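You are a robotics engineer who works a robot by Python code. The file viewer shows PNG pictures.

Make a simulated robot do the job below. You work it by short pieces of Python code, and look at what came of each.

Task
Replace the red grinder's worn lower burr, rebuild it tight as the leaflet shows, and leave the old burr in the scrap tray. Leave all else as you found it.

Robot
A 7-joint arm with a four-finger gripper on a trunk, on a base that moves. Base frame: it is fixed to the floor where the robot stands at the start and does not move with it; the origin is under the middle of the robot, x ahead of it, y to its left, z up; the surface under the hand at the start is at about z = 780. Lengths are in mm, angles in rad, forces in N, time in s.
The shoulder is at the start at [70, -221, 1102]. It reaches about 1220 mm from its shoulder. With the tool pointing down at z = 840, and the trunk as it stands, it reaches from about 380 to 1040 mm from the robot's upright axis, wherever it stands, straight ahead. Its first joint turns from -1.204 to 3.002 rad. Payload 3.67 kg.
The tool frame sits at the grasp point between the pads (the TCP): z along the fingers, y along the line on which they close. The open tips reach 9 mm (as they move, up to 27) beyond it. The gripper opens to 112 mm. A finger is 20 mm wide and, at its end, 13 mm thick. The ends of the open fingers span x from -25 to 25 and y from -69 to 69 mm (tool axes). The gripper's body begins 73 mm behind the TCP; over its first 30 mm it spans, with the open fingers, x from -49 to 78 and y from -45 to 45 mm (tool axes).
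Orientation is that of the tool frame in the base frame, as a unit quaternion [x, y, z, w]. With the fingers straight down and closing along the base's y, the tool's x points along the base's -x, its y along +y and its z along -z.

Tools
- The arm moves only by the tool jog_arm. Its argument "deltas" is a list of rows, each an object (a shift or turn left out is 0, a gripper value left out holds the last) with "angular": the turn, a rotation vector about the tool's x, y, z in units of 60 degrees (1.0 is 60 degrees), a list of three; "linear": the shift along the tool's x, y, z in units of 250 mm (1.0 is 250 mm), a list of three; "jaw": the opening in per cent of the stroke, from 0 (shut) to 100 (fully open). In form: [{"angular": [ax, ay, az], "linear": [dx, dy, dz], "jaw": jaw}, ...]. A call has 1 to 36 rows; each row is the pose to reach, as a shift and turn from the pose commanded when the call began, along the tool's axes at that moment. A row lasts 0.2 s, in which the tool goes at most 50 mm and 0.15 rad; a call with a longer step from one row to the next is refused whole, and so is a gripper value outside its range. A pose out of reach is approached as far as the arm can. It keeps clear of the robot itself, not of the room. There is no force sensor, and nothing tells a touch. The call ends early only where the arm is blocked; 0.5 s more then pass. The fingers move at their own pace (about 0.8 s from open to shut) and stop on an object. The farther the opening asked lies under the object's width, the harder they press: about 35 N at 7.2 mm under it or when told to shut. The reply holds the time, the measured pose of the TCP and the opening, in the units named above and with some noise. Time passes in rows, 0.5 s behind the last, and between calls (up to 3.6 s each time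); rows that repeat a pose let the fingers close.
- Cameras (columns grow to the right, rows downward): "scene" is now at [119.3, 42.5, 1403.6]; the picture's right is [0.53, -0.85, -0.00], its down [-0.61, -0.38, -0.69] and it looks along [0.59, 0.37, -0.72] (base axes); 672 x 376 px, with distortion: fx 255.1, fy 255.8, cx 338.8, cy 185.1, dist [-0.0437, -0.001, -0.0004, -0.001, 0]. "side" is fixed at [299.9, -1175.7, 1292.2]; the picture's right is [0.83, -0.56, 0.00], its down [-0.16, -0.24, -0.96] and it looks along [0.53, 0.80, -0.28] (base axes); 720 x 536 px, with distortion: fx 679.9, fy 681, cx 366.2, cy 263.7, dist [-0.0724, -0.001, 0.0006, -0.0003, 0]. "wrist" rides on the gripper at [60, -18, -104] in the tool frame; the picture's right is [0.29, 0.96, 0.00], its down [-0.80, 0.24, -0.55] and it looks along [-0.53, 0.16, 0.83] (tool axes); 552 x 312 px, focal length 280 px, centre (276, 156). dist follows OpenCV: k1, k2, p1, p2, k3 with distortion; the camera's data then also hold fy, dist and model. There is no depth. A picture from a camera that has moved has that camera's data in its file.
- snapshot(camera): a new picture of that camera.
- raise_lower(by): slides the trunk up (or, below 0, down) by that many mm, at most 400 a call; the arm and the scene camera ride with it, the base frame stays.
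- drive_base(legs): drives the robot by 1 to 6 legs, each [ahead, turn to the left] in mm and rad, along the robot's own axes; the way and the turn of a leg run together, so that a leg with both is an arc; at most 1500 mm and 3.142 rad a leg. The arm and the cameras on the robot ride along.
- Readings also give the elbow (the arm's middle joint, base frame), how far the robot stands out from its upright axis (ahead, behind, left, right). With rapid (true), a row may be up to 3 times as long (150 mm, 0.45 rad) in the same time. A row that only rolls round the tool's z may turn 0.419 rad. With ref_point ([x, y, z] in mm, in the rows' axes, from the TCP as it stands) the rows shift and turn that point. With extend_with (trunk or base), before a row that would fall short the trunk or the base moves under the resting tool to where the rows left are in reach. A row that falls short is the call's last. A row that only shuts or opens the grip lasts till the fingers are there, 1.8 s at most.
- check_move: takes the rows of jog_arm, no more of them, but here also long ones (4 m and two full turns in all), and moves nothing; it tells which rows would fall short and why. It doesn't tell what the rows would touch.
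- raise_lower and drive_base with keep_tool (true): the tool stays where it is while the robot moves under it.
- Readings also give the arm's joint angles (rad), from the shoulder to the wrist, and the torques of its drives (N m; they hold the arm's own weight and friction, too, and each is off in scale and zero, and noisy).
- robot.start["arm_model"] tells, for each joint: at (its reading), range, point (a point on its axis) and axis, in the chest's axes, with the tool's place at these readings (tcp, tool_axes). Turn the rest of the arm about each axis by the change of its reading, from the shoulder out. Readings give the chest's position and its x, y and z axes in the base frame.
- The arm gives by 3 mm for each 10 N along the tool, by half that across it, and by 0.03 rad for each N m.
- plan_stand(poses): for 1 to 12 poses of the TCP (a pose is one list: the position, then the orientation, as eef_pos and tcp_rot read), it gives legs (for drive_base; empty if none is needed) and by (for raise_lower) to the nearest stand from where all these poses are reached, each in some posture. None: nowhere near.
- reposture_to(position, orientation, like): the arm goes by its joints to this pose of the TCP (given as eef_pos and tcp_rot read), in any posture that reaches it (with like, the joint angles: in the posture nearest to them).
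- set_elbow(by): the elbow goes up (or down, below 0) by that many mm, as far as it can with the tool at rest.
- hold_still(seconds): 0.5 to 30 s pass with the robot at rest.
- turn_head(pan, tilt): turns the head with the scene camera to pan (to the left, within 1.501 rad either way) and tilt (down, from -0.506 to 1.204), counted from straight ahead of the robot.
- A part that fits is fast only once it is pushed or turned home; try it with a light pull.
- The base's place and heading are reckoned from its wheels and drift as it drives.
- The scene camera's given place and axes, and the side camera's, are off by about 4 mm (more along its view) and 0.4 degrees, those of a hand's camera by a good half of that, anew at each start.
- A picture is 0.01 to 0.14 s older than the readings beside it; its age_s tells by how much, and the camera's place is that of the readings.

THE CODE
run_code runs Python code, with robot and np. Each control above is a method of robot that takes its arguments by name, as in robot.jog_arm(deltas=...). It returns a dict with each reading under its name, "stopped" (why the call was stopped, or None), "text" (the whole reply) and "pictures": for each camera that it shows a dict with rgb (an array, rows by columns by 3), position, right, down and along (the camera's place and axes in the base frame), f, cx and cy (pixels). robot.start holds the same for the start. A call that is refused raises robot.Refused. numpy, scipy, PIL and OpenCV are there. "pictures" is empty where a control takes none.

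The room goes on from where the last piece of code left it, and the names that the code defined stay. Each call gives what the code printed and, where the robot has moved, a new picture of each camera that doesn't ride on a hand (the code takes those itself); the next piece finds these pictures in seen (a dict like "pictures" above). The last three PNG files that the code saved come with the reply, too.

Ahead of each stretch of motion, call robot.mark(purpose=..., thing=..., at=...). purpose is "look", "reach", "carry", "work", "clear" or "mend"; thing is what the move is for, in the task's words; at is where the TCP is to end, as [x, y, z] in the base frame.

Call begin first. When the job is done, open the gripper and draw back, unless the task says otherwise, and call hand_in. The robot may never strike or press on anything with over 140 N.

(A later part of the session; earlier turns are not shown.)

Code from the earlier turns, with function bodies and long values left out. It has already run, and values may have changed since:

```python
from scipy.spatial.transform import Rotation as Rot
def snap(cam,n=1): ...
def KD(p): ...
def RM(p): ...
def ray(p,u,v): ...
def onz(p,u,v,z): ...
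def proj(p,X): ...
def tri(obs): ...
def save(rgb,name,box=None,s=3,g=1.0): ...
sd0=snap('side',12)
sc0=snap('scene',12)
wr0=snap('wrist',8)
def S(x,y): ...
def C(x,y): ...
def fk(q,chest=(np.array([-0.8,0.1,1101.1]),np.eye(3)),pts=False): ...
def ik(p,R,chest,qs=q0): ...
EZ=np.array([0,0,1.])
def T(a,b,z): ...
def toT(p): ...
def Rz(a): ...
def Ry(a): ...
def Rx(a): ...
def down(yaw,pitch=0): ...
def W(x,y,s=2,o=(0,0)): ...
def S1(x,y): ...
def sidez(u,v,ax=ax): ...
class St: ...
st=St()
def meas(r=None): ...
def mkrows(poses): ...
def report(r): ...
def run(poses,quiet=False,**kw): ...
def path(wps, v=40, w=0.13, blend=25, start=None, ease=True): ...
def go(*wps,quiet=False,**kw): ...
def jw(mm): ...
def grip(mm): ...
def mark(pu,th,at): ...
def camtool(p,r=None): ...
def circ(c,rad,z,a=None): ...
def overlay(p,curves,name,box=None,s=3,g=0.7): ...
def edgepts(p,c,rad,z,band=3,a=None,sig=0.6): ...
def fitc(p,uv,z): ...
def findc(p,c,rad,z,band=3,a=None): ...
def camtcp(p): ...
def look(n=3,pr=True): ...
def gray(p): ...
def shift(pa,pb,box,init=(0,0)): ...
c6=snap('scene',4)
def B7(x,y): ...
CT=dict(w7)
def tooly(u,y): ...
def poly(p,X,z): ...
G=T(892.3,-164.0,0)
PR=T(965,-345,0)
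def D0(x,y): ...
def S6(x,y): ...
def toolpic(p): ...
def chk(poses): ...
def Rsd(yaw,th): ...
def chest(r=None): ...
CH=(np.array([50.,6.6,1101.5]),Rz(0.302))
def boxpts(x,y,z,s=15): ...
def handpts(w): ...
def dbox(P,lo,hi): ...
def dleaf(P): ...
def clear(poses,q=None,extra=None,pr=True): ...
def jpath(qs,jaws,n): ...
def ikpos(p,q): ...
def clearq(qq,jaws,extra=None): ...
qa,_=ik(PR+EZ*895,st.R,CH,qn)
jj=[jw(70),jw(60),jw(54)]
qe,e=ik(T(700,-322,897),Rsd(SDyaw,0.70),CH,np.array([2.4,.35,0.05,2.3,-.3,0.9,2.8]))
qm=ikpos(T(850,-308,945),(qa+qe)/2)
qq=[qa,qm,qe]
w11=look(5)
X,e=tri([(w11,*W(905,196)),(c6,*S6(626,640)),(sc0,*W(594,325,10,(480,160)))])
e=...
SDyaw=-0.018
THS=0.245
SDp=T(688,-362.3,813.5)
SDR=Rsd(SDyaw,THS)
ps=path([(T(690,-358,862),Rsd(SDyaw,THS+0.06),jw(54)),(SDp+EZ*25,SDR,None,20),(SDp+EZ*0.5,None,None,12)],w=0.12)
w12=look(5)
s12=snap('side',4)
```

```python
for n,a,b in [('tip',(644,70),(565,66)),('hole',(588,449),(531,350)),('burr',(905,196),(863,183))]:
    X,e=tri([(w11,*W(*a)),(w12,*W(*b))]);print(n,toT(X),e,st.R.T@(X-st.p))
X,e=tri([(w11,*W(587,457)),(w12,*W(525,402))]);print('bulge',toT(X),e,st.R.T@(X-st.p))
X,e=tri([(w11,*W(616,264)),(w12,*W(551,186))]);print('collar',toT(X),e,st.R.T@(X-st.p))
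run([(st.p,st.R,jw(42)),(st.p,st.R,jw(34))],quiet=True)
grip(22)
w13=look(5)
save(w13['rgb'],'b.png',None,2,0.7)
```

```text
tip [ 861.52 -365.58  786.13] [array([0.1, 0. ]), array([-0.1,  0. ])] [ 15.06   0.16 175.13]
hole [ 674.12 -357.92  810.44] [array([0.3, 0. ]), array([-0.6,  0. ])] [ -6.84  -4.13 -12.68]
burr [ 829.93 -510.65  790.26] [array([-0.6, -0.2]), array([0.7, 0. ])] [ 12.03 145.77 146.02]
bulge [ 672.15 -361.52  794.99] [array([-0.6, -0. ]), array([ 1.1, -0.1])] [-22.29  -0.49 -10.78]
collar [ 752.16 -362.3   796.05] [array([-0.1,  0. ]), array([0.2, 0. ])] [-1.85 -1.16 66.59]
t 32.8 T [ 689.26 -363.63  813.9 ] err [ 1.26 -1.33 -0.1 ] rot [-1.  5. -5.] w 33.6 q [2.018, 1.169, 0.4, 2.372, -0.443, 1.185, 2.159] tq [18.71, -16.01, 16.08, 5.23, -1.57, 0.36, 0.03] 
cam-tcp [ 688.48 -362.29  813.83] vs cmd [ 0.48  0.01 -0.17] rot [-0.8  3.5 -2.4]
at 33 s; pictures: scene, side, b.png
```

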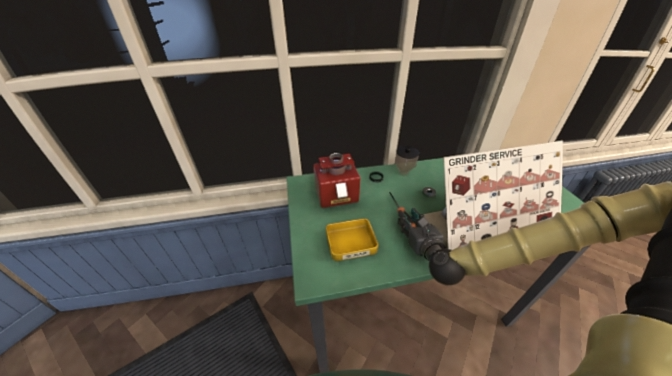

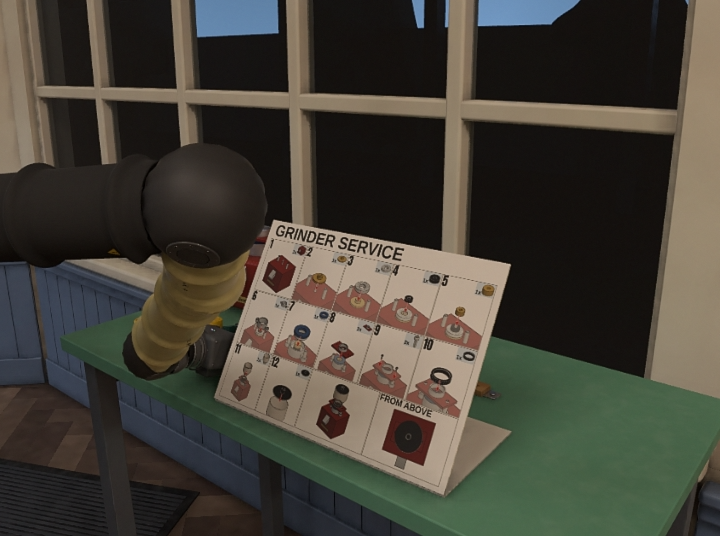

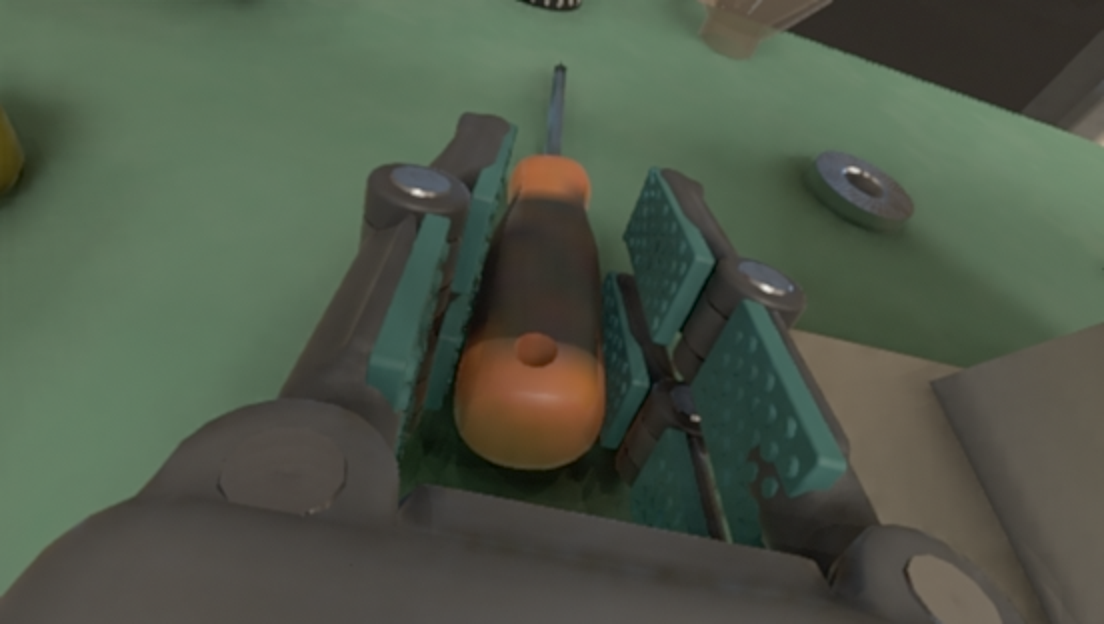

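```python
def toolz(u,z):
    d=ray(CT,*u);o=CT['position'];return o+d*(z-o[2])/d[2]
TIP=toolz(W(560,65),175.);BUL=toolz(W(530,402),-11.);COL=toolz(W(550,186),66.6);print(TIP,BUL,COL)
def setdriver(tip,back):
    global TIP,DAX,RD
    TIP=np.array(tip,float);DAX=(TIP-back)/np.linalg.norm(TIP-back)
    RD=Rot.align_vectors([[0,0,1]],[DAX])[0].as_matrix()
setdriver(TIP,np.array([-21.,0.3,-11]));print(DAX)
def dpose(tip,phi):   # phi: turn about the driver's own (downward) axis, clockwise from above is positive
    R=down(0)@Rz(phi)@RD;return np.array(tip)-R@TIP,R
SL=T(891.5,-119.5,941);SR=T(893.5,-207.5,941)
DRV=np.array([TIP-DAX*t for t in range(0,210,10)])
SD_grasp=(st.p.copy(),st.R.copy());q_sd=np.array(st.r['joint angles'])
for phi in (2.2,2.6):
  for via in [(T(720,-300,1010),Rsd(0.0,0.6)),(T(740,-280,1040),Rsd(0.35,0.7)),(T(740,-280,1040),Rsd(0.6,0.7))]:
    ps=path([(st.p+EZ*30,None,None,15),(T(690,-335,900),None,None),(*via,None),(*dpose(SL+EZ*40,phi),None)],w=0.135)
    qs=clear(ps[2:],extra=DRV);print(len(ps),'min|J6|',abs(qs[:,5]).min(),'maxstep',abs(np.diff(qs,axis=0)).max())
```

```text
[ 15.19  -2.04 175.  ] [-22.7    0.55 -11.  ] [-2.16 -1.26 66.6 ]
[ 0.19 -0.01  0.98]
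{'leaf': 18, 'table': 46, 'body': 22, 'top': -23, 'hopper': 95, 'tray': 72, 'ikerr': 0} q end [ 2.26  0.26  0.88  1.2   2.29  1.63 -0.29]
19 min|J6| 0.6250610460131857 maxstep 0.3094409880547162
{'leaf': 20, 'table': 48, 'body': 30, 'top': -18, 'hopper': 95, 'tray': 72, 'ikerr': 0} q end [ 2.47 -0.35 -0.19  1.2   0.24 -1.41  2.19]
18 min|J6| 0.08322326641756102 maxstep 0.2505625501218415
{'leaf': 19, 'table': 46, 'body': 14, 'top': -15, 'hopper': 95, 'tray': 72, 'ikerr': 0} q end [ 2.48 -0.28 -0.07  1.2   0.11 -1.4   2.27]
19 min|J6| 0.0034282780091720515 maxstep 0.21958566855034356
{'leaf': 18, 'table': 44, 'body': 21, 'top': -22, 'hopper': 94, 'tray': 71, 'ikerr': 0} q end [2.23 0.26 0.89 1.15 2.34 1.67 0.07]
18 min|J6| 0.6939966378881589 maxstep 0.30978535855474965
{'leaf': 17, 'table': 43, 'body': 27, 'top': -18, 'hopper': 94, 'tray': 71, 'ikerr': 0} q end [ 2.43 -0.36 -0.27  1.15  0.33 -1.49  2.53]
18 min|J6| 0.013074909514179367 maxstep 0.28113237728081336
{'leaf': 18, 'table': 44, 'body': 14, 'top': -16, 'hopper': 94, 'tray': 72, 'ikerr': 0} q end [ 2.44 -0.29 -0.15  1.15  0.22 -1.47  2.6 ]
19 min|J6| 0.03818413813378689 maxstep 0.21511971524835982
at 33 s; pictures: none, as the robot has not moved
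```

```python
phi0=2.7
def sd_up(phi,tip):
    return [(SD_grasp[0]+EZ*30,SD_grasp[1],None,15),(T(690,-335,950),None,None),(T(745,-275,1100),Rsd(0.55,0.7),None),(*dpose(tip+EZ*25,phi),None),(*dpose(tip,phi),None,20)]
ps=path(sd_up(phi0,SL+EZ*20),w=0.135)
qs=clear(ps[2:],extra=DRV);print(len(ps),'min|J6|',abs(qs[:,5]).min(),'maxstep',abs(np.diff(qs,axis=0)).max())
print([toT(p+R@TIP).round().tolist() for p,R,j in ps])
chk(ps)
# stroke test
sw=[(*dpose(SL,f),st.jaw) for f in np.arange(phi0,-3.8,-0.14)]
q2=clear(sw,q=qs[-1],extra=DRV[3:]);print(q2[::4])
```

```text
{'leaf': 16, 'table': 47, 'body': 61, 'top': 9, 'hopper': 93, 'tray': 75, 'ikerr': 0} q end [ 2.41 -0.35 -0.25  1.16  0.33 -1.47  2.63]
21 min|J6| 0.06651298365611724 maxstep 0.2566297880298143
[[861.0, -363.0, 792.0], [861.0, -363.0, 807.0], [862.0, -360.0, 830.0], [862.0, -350.0, 867.0], [863.0, -340.0, 905.0], [867.0, -321.0, 929.0], [872.0, -294.0, 942.0], [874.0, -268.0, 956.0], [874.0, -243.0, 970.0], [871.0, -219.0, 984.0], [869.0, -199.0, 995.0], [875.0, -186.0, 988.0], [881.0, -176.0, 980.0], [886.0, -166.0, 974.0], [889.0, -156.0, 970.0], [890.0, -147.0, 970.0], [891.0, -138.0, 972.0], [892.0, -129.0, 977.0], [892.0, -121.0, 982.0], [891.0, -119.0, 969.0], [891.0, -119.0, 961.0]]
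every row is in reach
{'leaf': 244, 'table': 191, 'body': 71, 'top': 19, 'hopper': 314, 'tray': 221, 'ikerr': 0} q end [ 2.07  0.35  1.16  1.2  -1.05 -1.74 -3.  ]
[[ 2.4  -0.35 -0.24  1.19  0.33 -1.44  2.63]
 [ 2.46 -0.33 -0.13  1.26  0.18 -1.32  2.17]
 [ 2.53 -0.27  0.    1.36  0.03 -1.17  1.72]
 [ 2.59 -0.16  0.14  1.47 -0.13 -1.02  1.28]
 [ 2.6  -0.01  0.27  1.55 -0.3  -0.93  0.84]
 [ 2.57  0.16  0.4   1.58 -0.45 -0.92  0.37]
 [ 2.5   0.32  0.54  1.55 -0.56 -1.   -0.14]
 [ 2.39  0.41  0.69  1.47 -0.62 -1.15 -0.67]
 [ 2.28  0.43  0.82  1.36 -0.67 -1.33 -1.22]
 [ 2.19  0.41  0.93  1.25 -0.73 -1.49 -1.75]
 [ 2.14  0.37  1.    1.19 -0.82 -1.62 -2.27]
 [ 2.11  0.34  1.06  1.18 -0.93 -1.69 -2.78]]
at 33 s; pictures: scene, side
```

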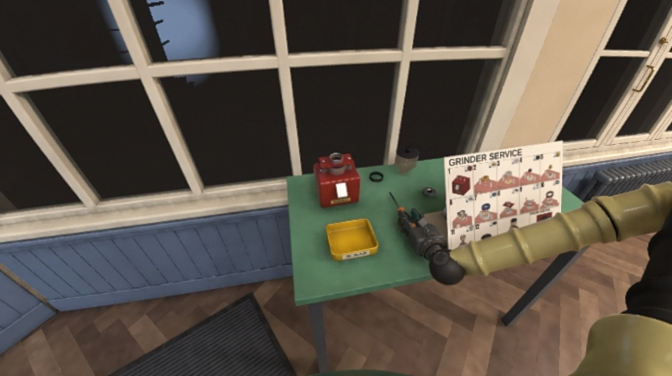

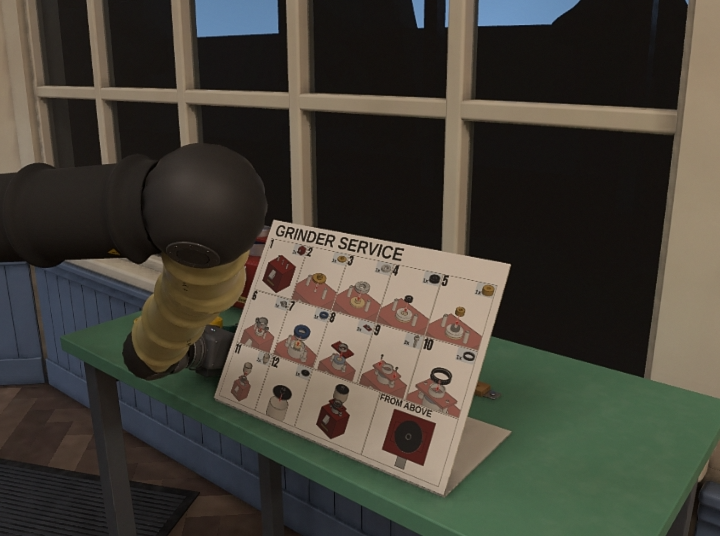

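```python
def sd_up(phi,tip):
    return [(SD_grasp[0]+EZ*30,SD_grasp[1],None,15),(T(690,-335,955),None,None),(T(745,-275,1118),Rsd(0.55,0.7),None),(*dpose(tip+EZ*35,phi),None),(*dpose(tip,phi),None,20)]
ps=path(sd_up(phi0,SL+EZ*20),w=0.135)
qs=clear(ps[2:],extra=DRV)
mark('carry','screwdriver',dpose(SL,phi0)[0])
run(ps); st.phi=phi0
w14=look(5);s14=snap('side',6);c14=snap('scene',6)
overlay(w14,[SL,st.p+st.R@TIP],'a.png',None,2)
overlay(s14,[SL,st.p+st.R@TIP],'b.png',(190,90,320,260),6)
overlay(c14,[SL,st.p+st.R@TIP],'c.png',(295,70,375,190),9)
```

```text
{'leaf': 15, 'table': 45, 'body': 61, 'top': 9, 'hopper': 93, 'tray': 76, 'ikerr': 0} q end [ 2.41 -0.35 -0.26  1.16  0.34 -1.47  2.63]
t 38.1 T [ 907.79 -110.5  1134.2 ] err [-0.39  0.96 -1.49] rot [-1. -8.  7.] w 33.6 q [2.293, 0.197, 0.696, 1.169, 2.506, 1.557, 0.086] tq [40.94, 0.81, 12.58, -15.42, 0.12, 0.06, 0.0] 
cam-tcp [ 910.19 -112.09 1135.27] vs cmd [ 2.02 -0.63 -0.43] rot [ 0.1 -6.9  4.6]
at 38 s; pictures: scene, side, a.png, b.png, c.png
```

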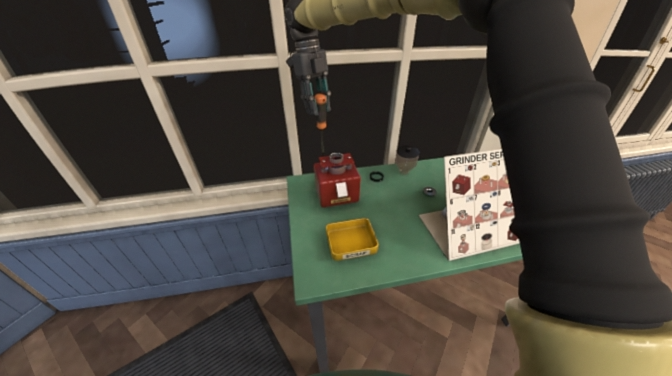

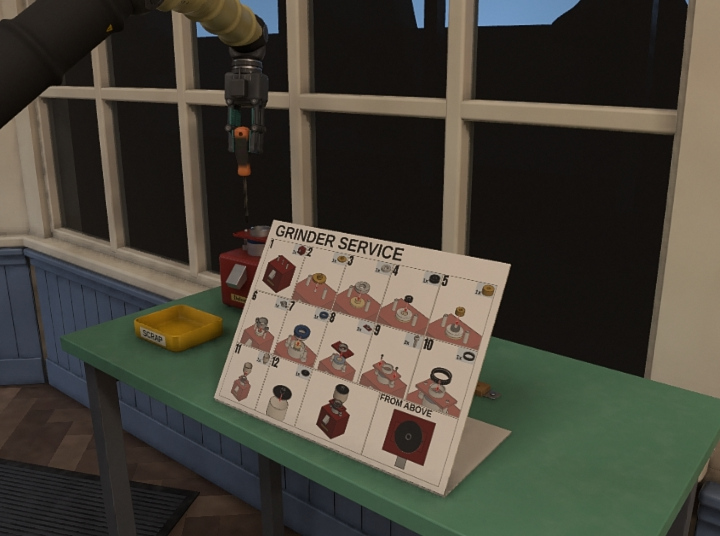

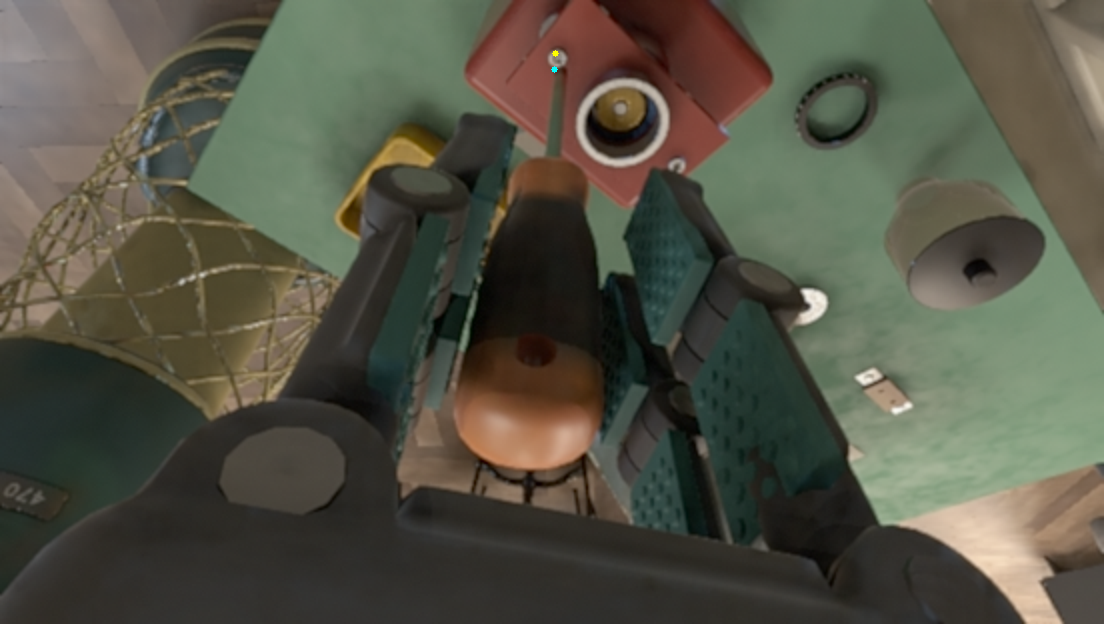

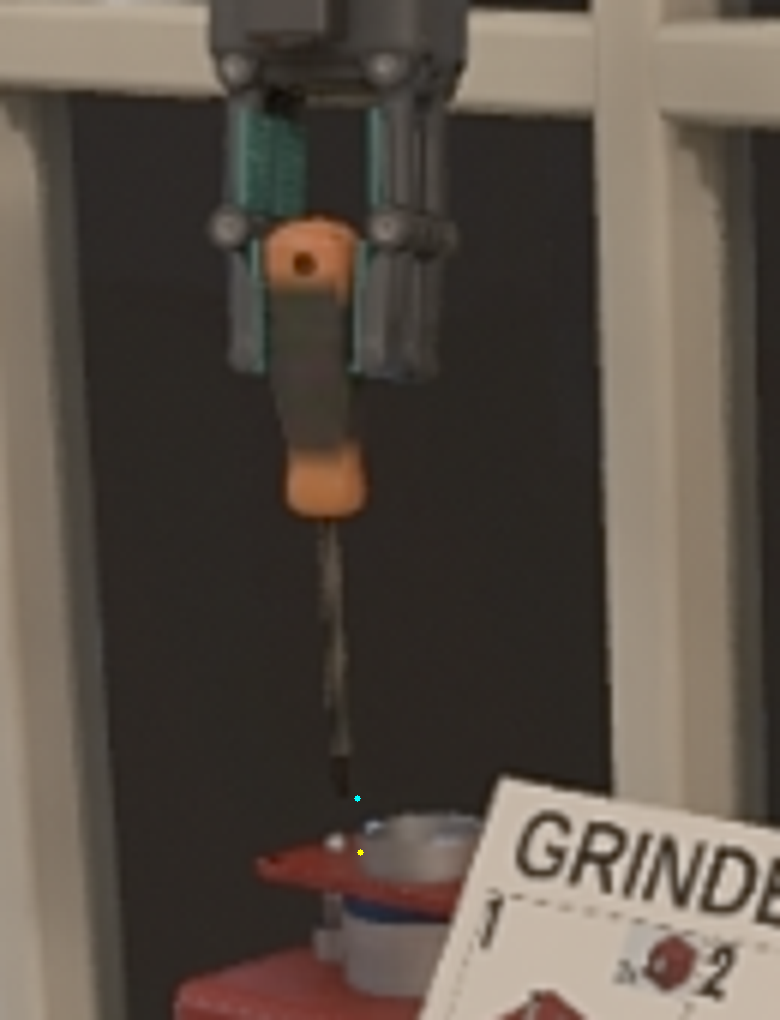

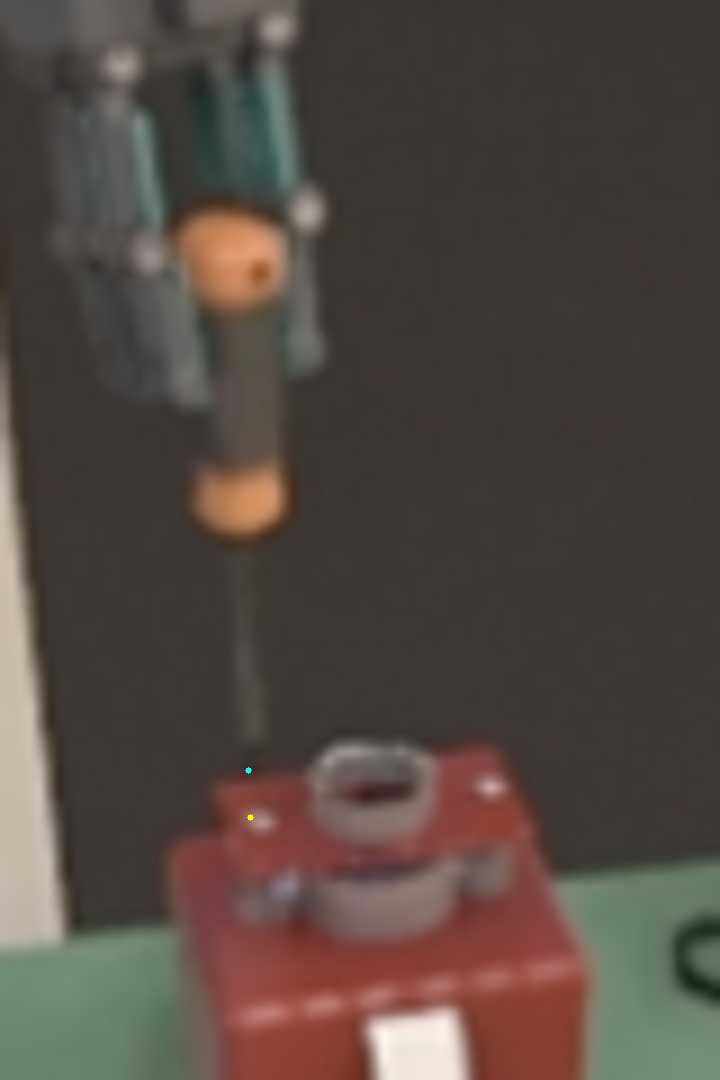

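```python
save(w14['rgb'],'a.png',(258,10,302,60),22,0.8)
save(s14['rgb'],'b.png',(228,195,272,245),22,0.6)
print(st.r['text'])
for z in (949,952):
    c,rad,e=findc(w14,G,23.5,z,3);print('neck',z,toT(c),rad,e)
print(toT(onz(w14,*W(557,59),940)),toT(onz(w14,*W(677,165),940)))
a,R=camtcp(w14);print('tip',toT(a+R@TIP))
```

```text
time_s: 38.1
eef_pos: [898.4, 170.8, 1134.2]
tcp_rot: [0.925, 0.368, -0.083, 0.042]
gripper_width: 33.6
joint angles: [2.293, 0.197, 0.696, 1.169, 2.506, 1.557, 0.086]
joint torques: [40.94, 0.81, 12.58, -15.42, 0.12, 0.06, 0.0]
elbow: [593.6, -137.1, 1417.0]
joints allow a turn about the tool's z of: [3.142, -3.316]
trunk travel left (down, up): [-550.0, 290.0]
robot x, y, heading: [48.2, 7.0, 0.306]
stands out: [953.0, 280.0, 300.0, 397.0]
chest position: [50.5, 6.3, 1099.8]
chest axes: [[0.9547, 0.2976, 0.0], [-0.2976, 0.9547, 0.0004], [0.0001, -0.0003, 1.0]]
head pan, tilt: [-0.201, 0.682]
neck 949 [ 891.94 -164.02  949.  ] 21.33841643842319 0.2682516054015025
neck 952 [ 892.17 -165.6   952.  ] 23.626212579331963 0.062299330229961924
[ 889.94 -121.8   940.  ] [ 893.36 -209.75  940.  ]
tip [ 894.76 -120.18  960.46]
at 38 s; pictures: a.png, b.png
```

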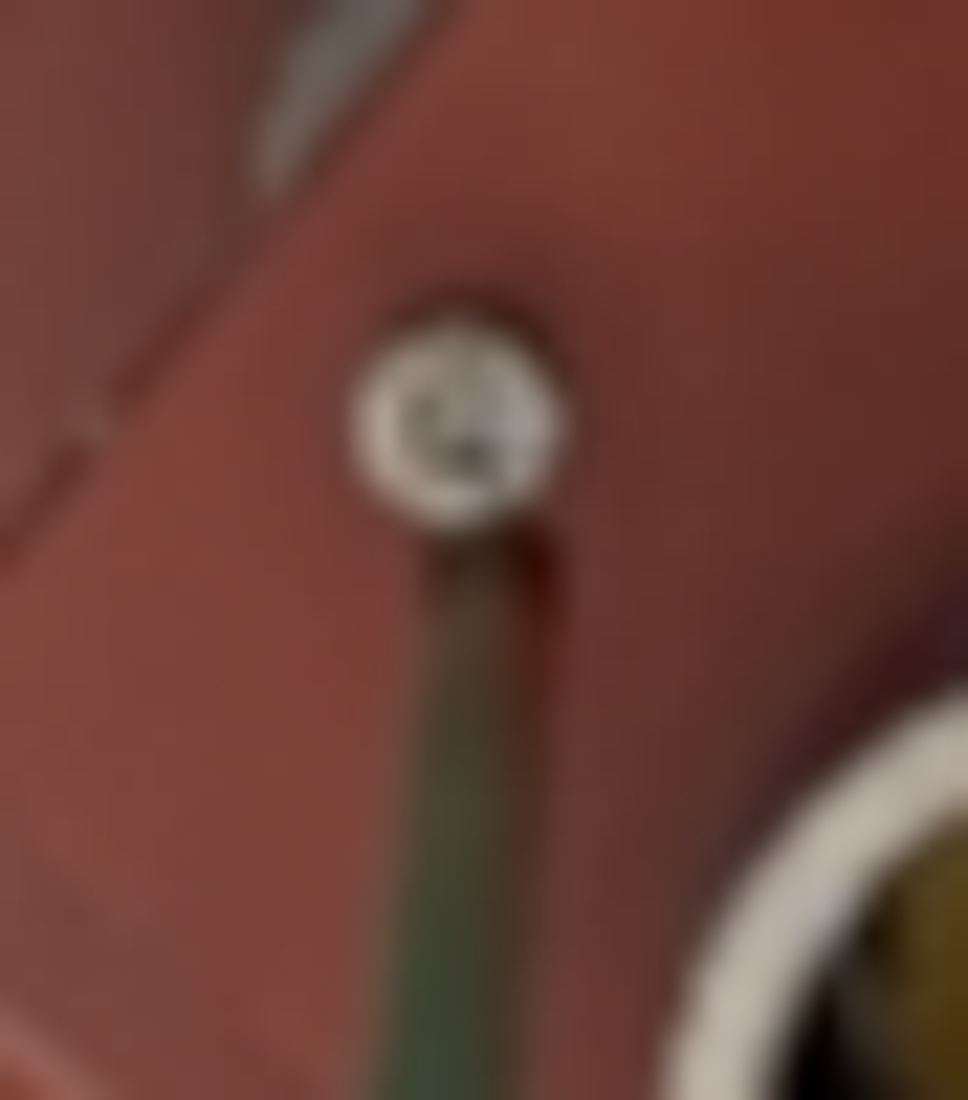

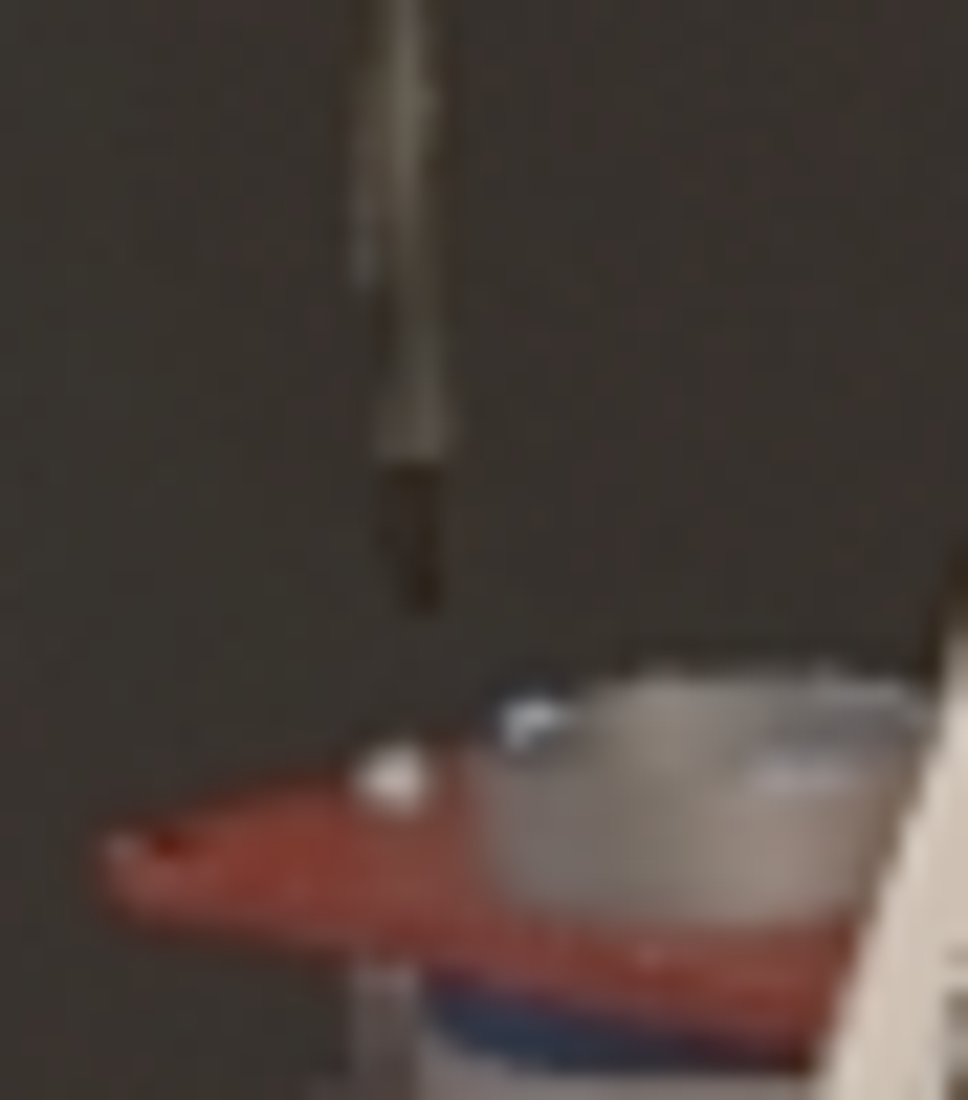

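```python
TIPpx=np.array([279.8,33.0])
setdriver(toolz(TIPpx,176.5),np.array([-21.5,0.4,-11]));print(TIP,DAX)
def offs(p,uv,dz):
    a,R=camtcp(p);t=a+R@TIP;s=onz(p,*uv,t[2]-dz);return s-t,t
uv=W(460,425,22,(258,10))
for dz in (13,15.5,18):
    d,t=offs(w14,uv,dz);print(dz,toT(d),'side-right',d@sd0['right'],toT(t))
d,t=offs(w14,uv,15.5)
tipc=st.p+st.R@TIP;print('cmd tip',toT(tipc))
aim=tipc+d;print('aim',toT(aim))
mark('reach','left screw',dpose(aim,st.phi)[0])
go((*dpose(aim+EZ*3,st.phi),None,8))
w15=look(6);s15=snap('side',8)
save(w15['rgb'],'a.png',(258,10,302,60),22,0.8)
save(s15['rgb'],'b.png',(228,195,272,245),22,0.6)
```

```text
[ 14.21  -1.42 176.5 ] [ 0.19 -0.01  0.98]
13 [ -1.81   0.65 -13.  ] side-right -1.6334772937296949 [ 893.91 -121.29  959.18]
15.5 [ -2.52   0.1  -15.5 ] side-right -1.6512206784492576 [ 893.91 -121.29  959.18]
18 [ -3.23  -0.44 -18.  ] side-right -1.66896406316882 [ 893.91 -121.29  959.18]
cmd tip [ 890.64 -120.61  959.72]
aim [ 888.12 -120.5   944.22]
t 38.9 T [ 905.66 -111.92 1122.5 ] err [ 0.42  0.19 -0.77] rot [-5. -5.  7.] w 33.6 q [2.288, 0.204, 0.695, 1.192, 2.501, 1.536, 0.094] tq [40.27, 1.58, 13.28, -15.59, 0.2, 0.25, -0.06] 
cam-tcp [ 907.28 -112.29 1121.75] vs cmd [ 2.05 -0.19 -1.52] rot [-5.8 -1.4  3.5]
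at 39 s; pictures: scene, side, a.png, b.png
```

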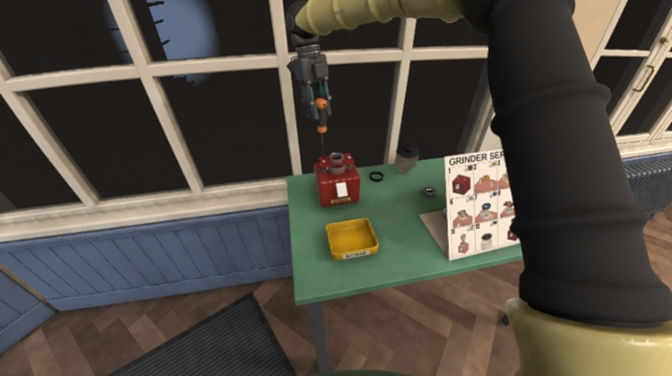

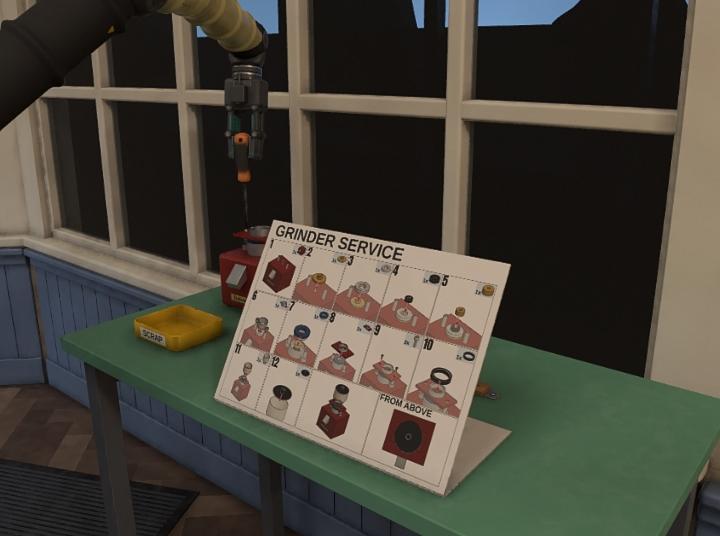

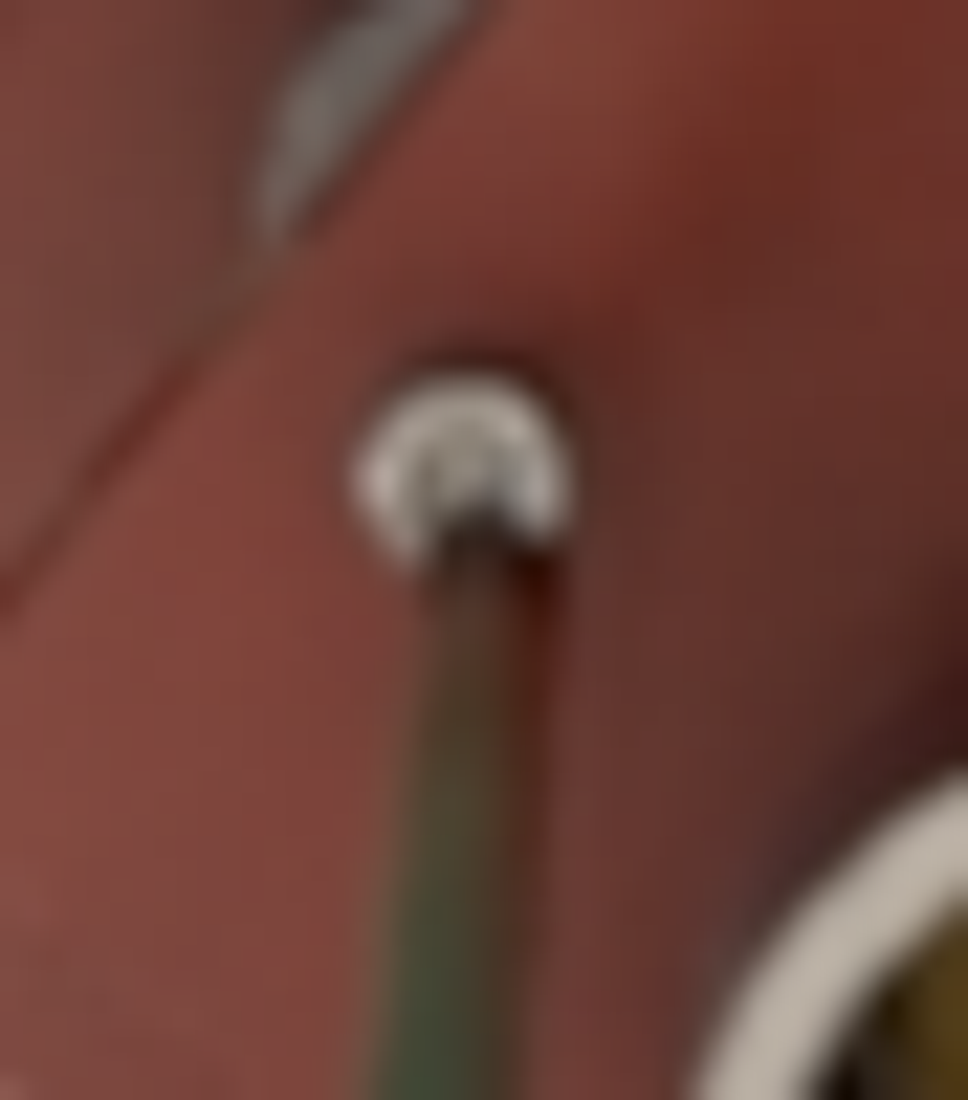

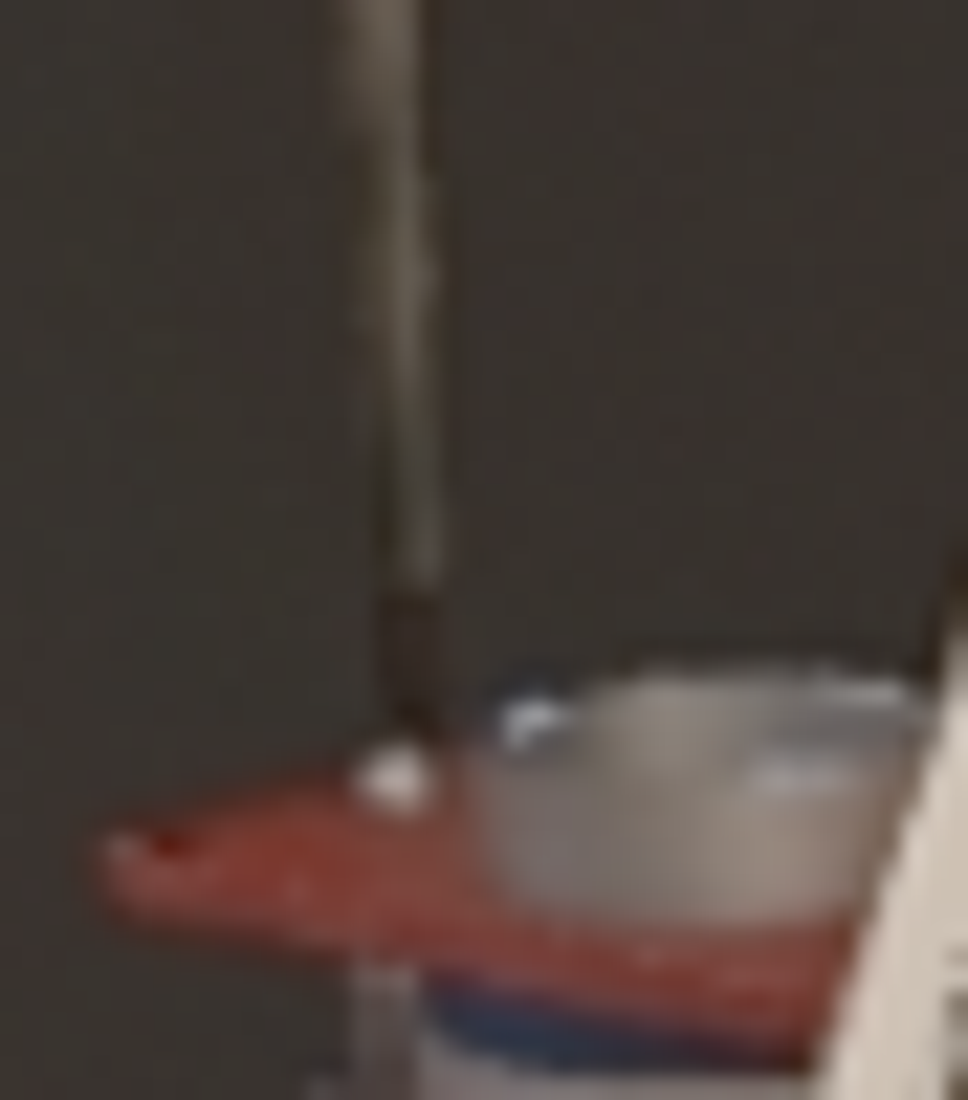

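```python
TIPpx=np.array(W(487,510,22,(258,10)));setdriver(toolz(TIPpx,176.5),np.array([-21.5,0.4,-11]))
d,t=offs(w15,W(465,483,22,(258,10)),2.5);print(toT(d),toT(t))
tipc=st.p+st.R@TIP;aim=tipc+d;print('aim',toT(aim))
mark('work','left screw',dpose(aim-EZ*5,st.phi)[0])
go((*dpose(aim+EZ*1.5,st.phi),None,3),(*dpose(aim-EZ*5.5,st.phi),None,4))
w16=look(6);s16=snap('side',8)
print('grip shift',shift(s15,s16,(236,125,256,180))*2.1)
save(w16['rgb'],'a.png',(258,10,302,60),22,0.8)
save(s16['rgb'],'b.png',(228,195,272,245),22,0.6)
```

```text
[-0.55  0.87 -2.5 ] [ 890.53 -121.47  945.69]
aim [ 887.67 -119.33  944.68]
t 40.1 T [ 905.12 -109.01 1116.6 ] err [0.34 1.95 1.35] rot [-6. -2.  5.] w 33.6 q [2.285, 0.202, 0.695, 1.197, 2.498, 1.532, 0.098] tq [37.08, -0.96, 11.81, -12.41, 0.36, -0.21, -0.03] 
cam-tcp [ 907.59 -110.98 1117.45] vs cmd [ 2.81 -0.02  2.2 ] rot [-4.9 -2.4  3.8]
grip shift [-1.58  4.57]
at 40 s; pictures: scene, side, a.png, b.png
```

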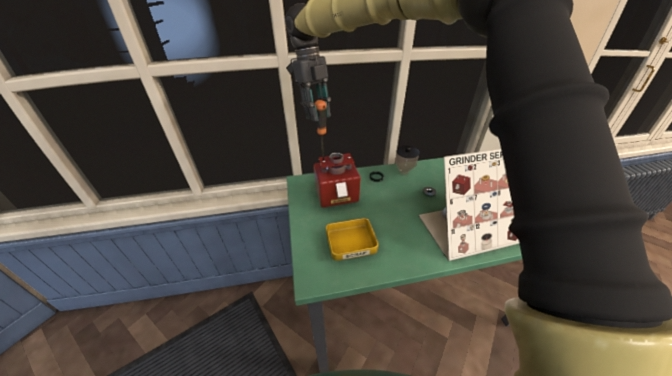

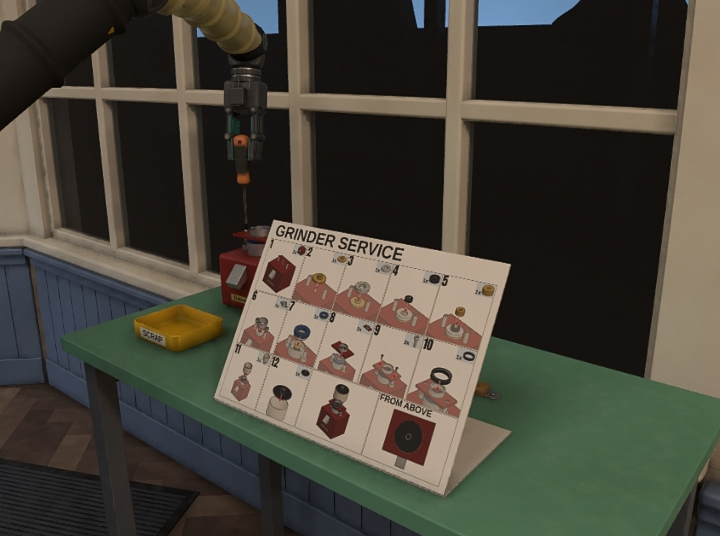

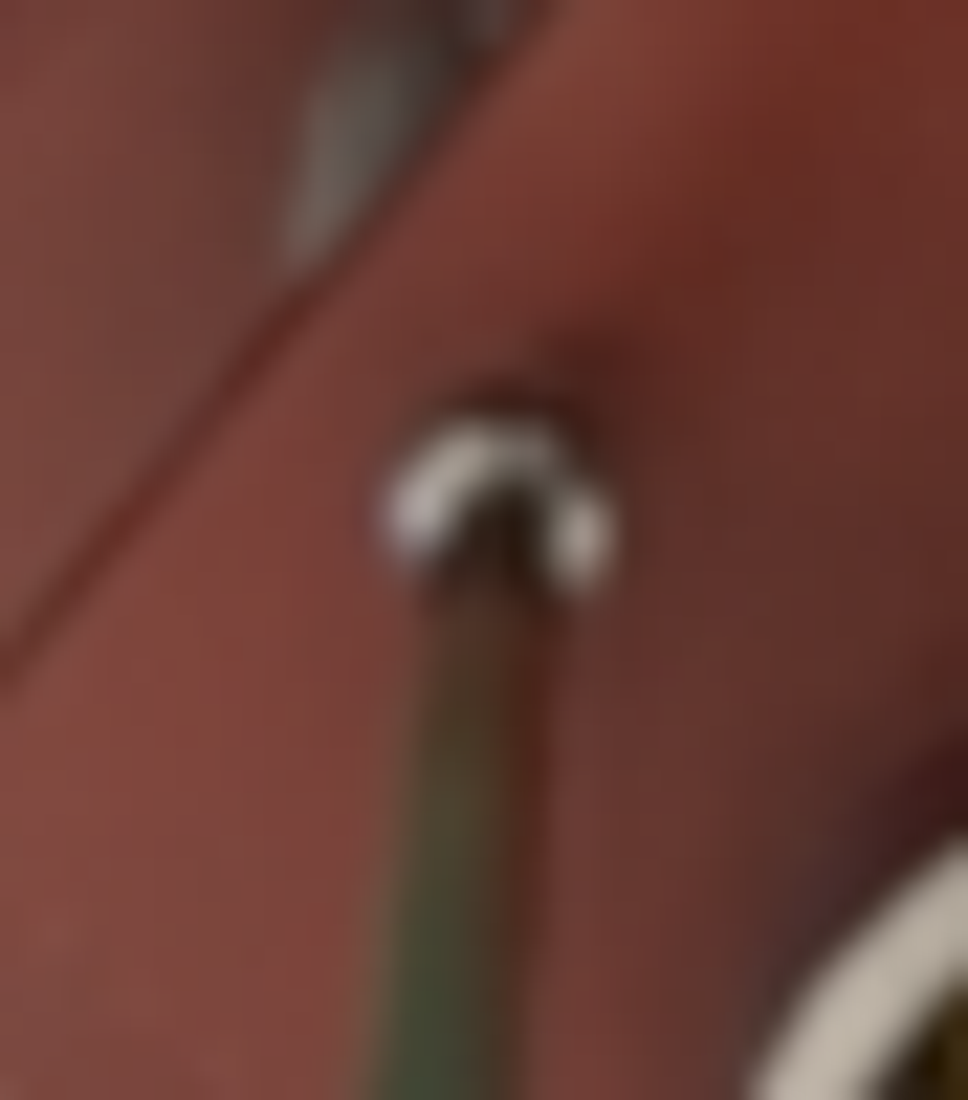

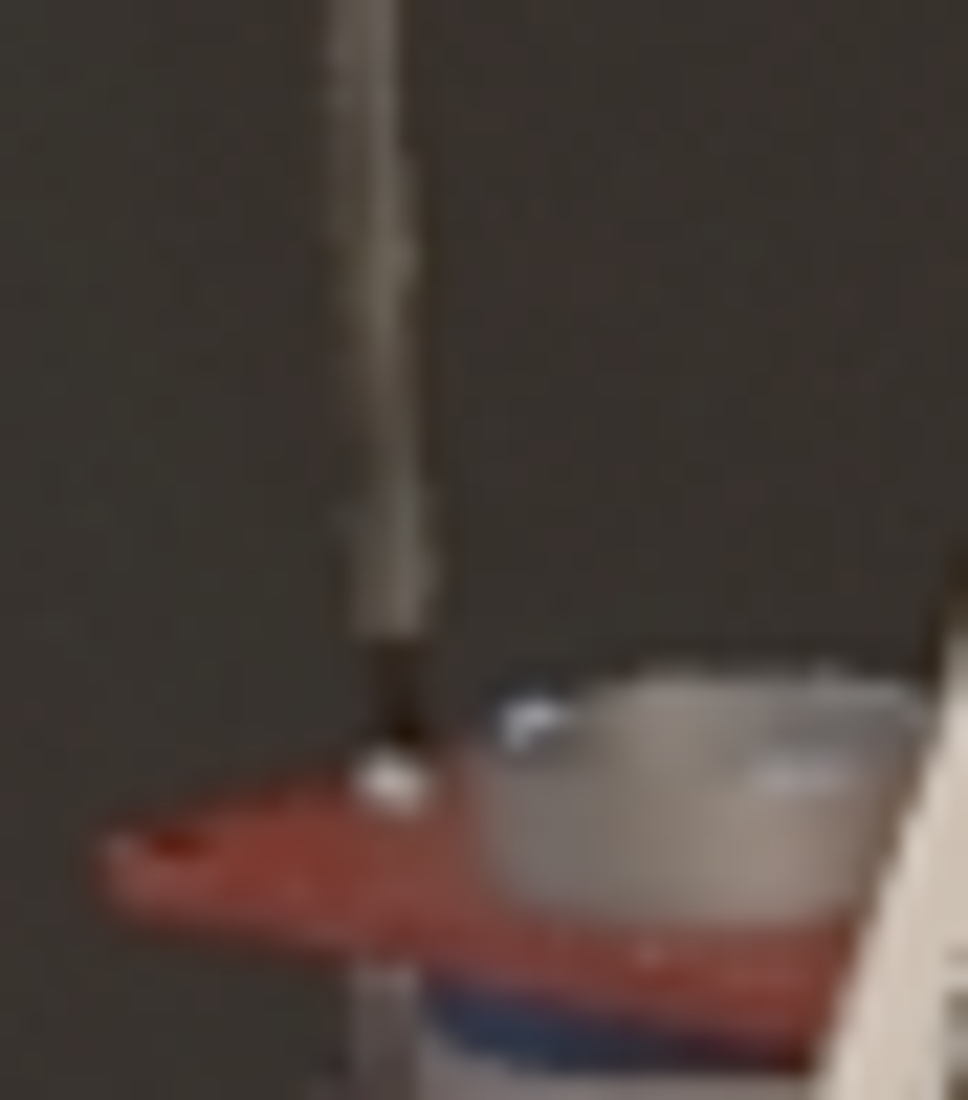

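```python
HEADpx=np.array(W(498,522,22,(258,10)))
def stroke(t0,t1,f0,f1,step=0.145):
    n=int(np.ceil(abs(f1-f0)/step))+1
    s=np.r_[0.5,np.ones(n-2),0.5].cumsum();s/=s[-1]
    return [(*dpose(t0+(t1-t0)*x,f0+(f1-f0)*x),st.jaw) for x in s]
t0=st.p+st.R@TIP;t1=T(889.3,-119.8,t0[2]-1.5)
ps=stroke(t0-EZ*1.5,t1,2.7,-0.35)
qs=clear(ps,extra=DRV[3:]);print(qs[::4]);chk(ps)
mark('work','left screw',ps[-1][0])
run(ps[:5]);run(ps[5:]);st.phi=-0.35
w17=look(6);s17=snap('side',8)
save(w17['rgb'],'a.png',(258,10,302,60),22,0.8)
save(s17['rgb'],'b.png',(228,195,272,245),22,0.6)
```

```text
{'leaf': 250, 'table': 189, 'body': 69, 'top': 17, 'hopper': 313, 'tray': 217, 'ikerr': 0} q end [ 2.17  0.58  1.15  1.58  1.98  1.34 -2.61]
[[ 2.28  0.21  0.7   1.21  2.48  1.53  0.04]
 [ 2.28  0.24  0.78  1.28  2.33  1.51 -0.41]
 [ 2.28  0.3   0.86  1.38  2.19  1.46 -0.86]
 [ 2.28  0.38  0.94  1.49  2.07  1.4  -1.32]
 [ 2.25  0.47  1.02  1.56  1.99  1.35 -1.83]
 [ 2.2   0.55  1.11  1.59  1.97  1.33 -2.39]]
every row is in reach
t 41.5 T [ 896.04 -101.29 1117.8 ] err [-0.96  1.35  4.05] rot [-10.  -3.  -5.] w 33.6 q [2.281, 0.232, 0.785, 1.278, 2.325, 1.513, -0.4] tq [33.94, -1.09, 12.44, -10.84, 0.95, -0.32, -0.1] 
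t 45.5 T [ 871.98 -126.67 1117.2 ] err [ 0.48 -0.1   3.45] rot [ 1. -1. -2.] w 33.6 q [2.164, 0.579, 1.159, 1.576, 1.97, 1.346, -2.604] tq [33.22, -7.18, 19.35, -7.76, 0.17, -0.26, 0.14] 
cam-tcp [ 871.77 -126.46 1117.77] vs cmd [0.27 0.12 4.03] rot [ 1.5 -0.9 -3.1]
at 46 s; pictures: scene, side, a.png, b.png
```

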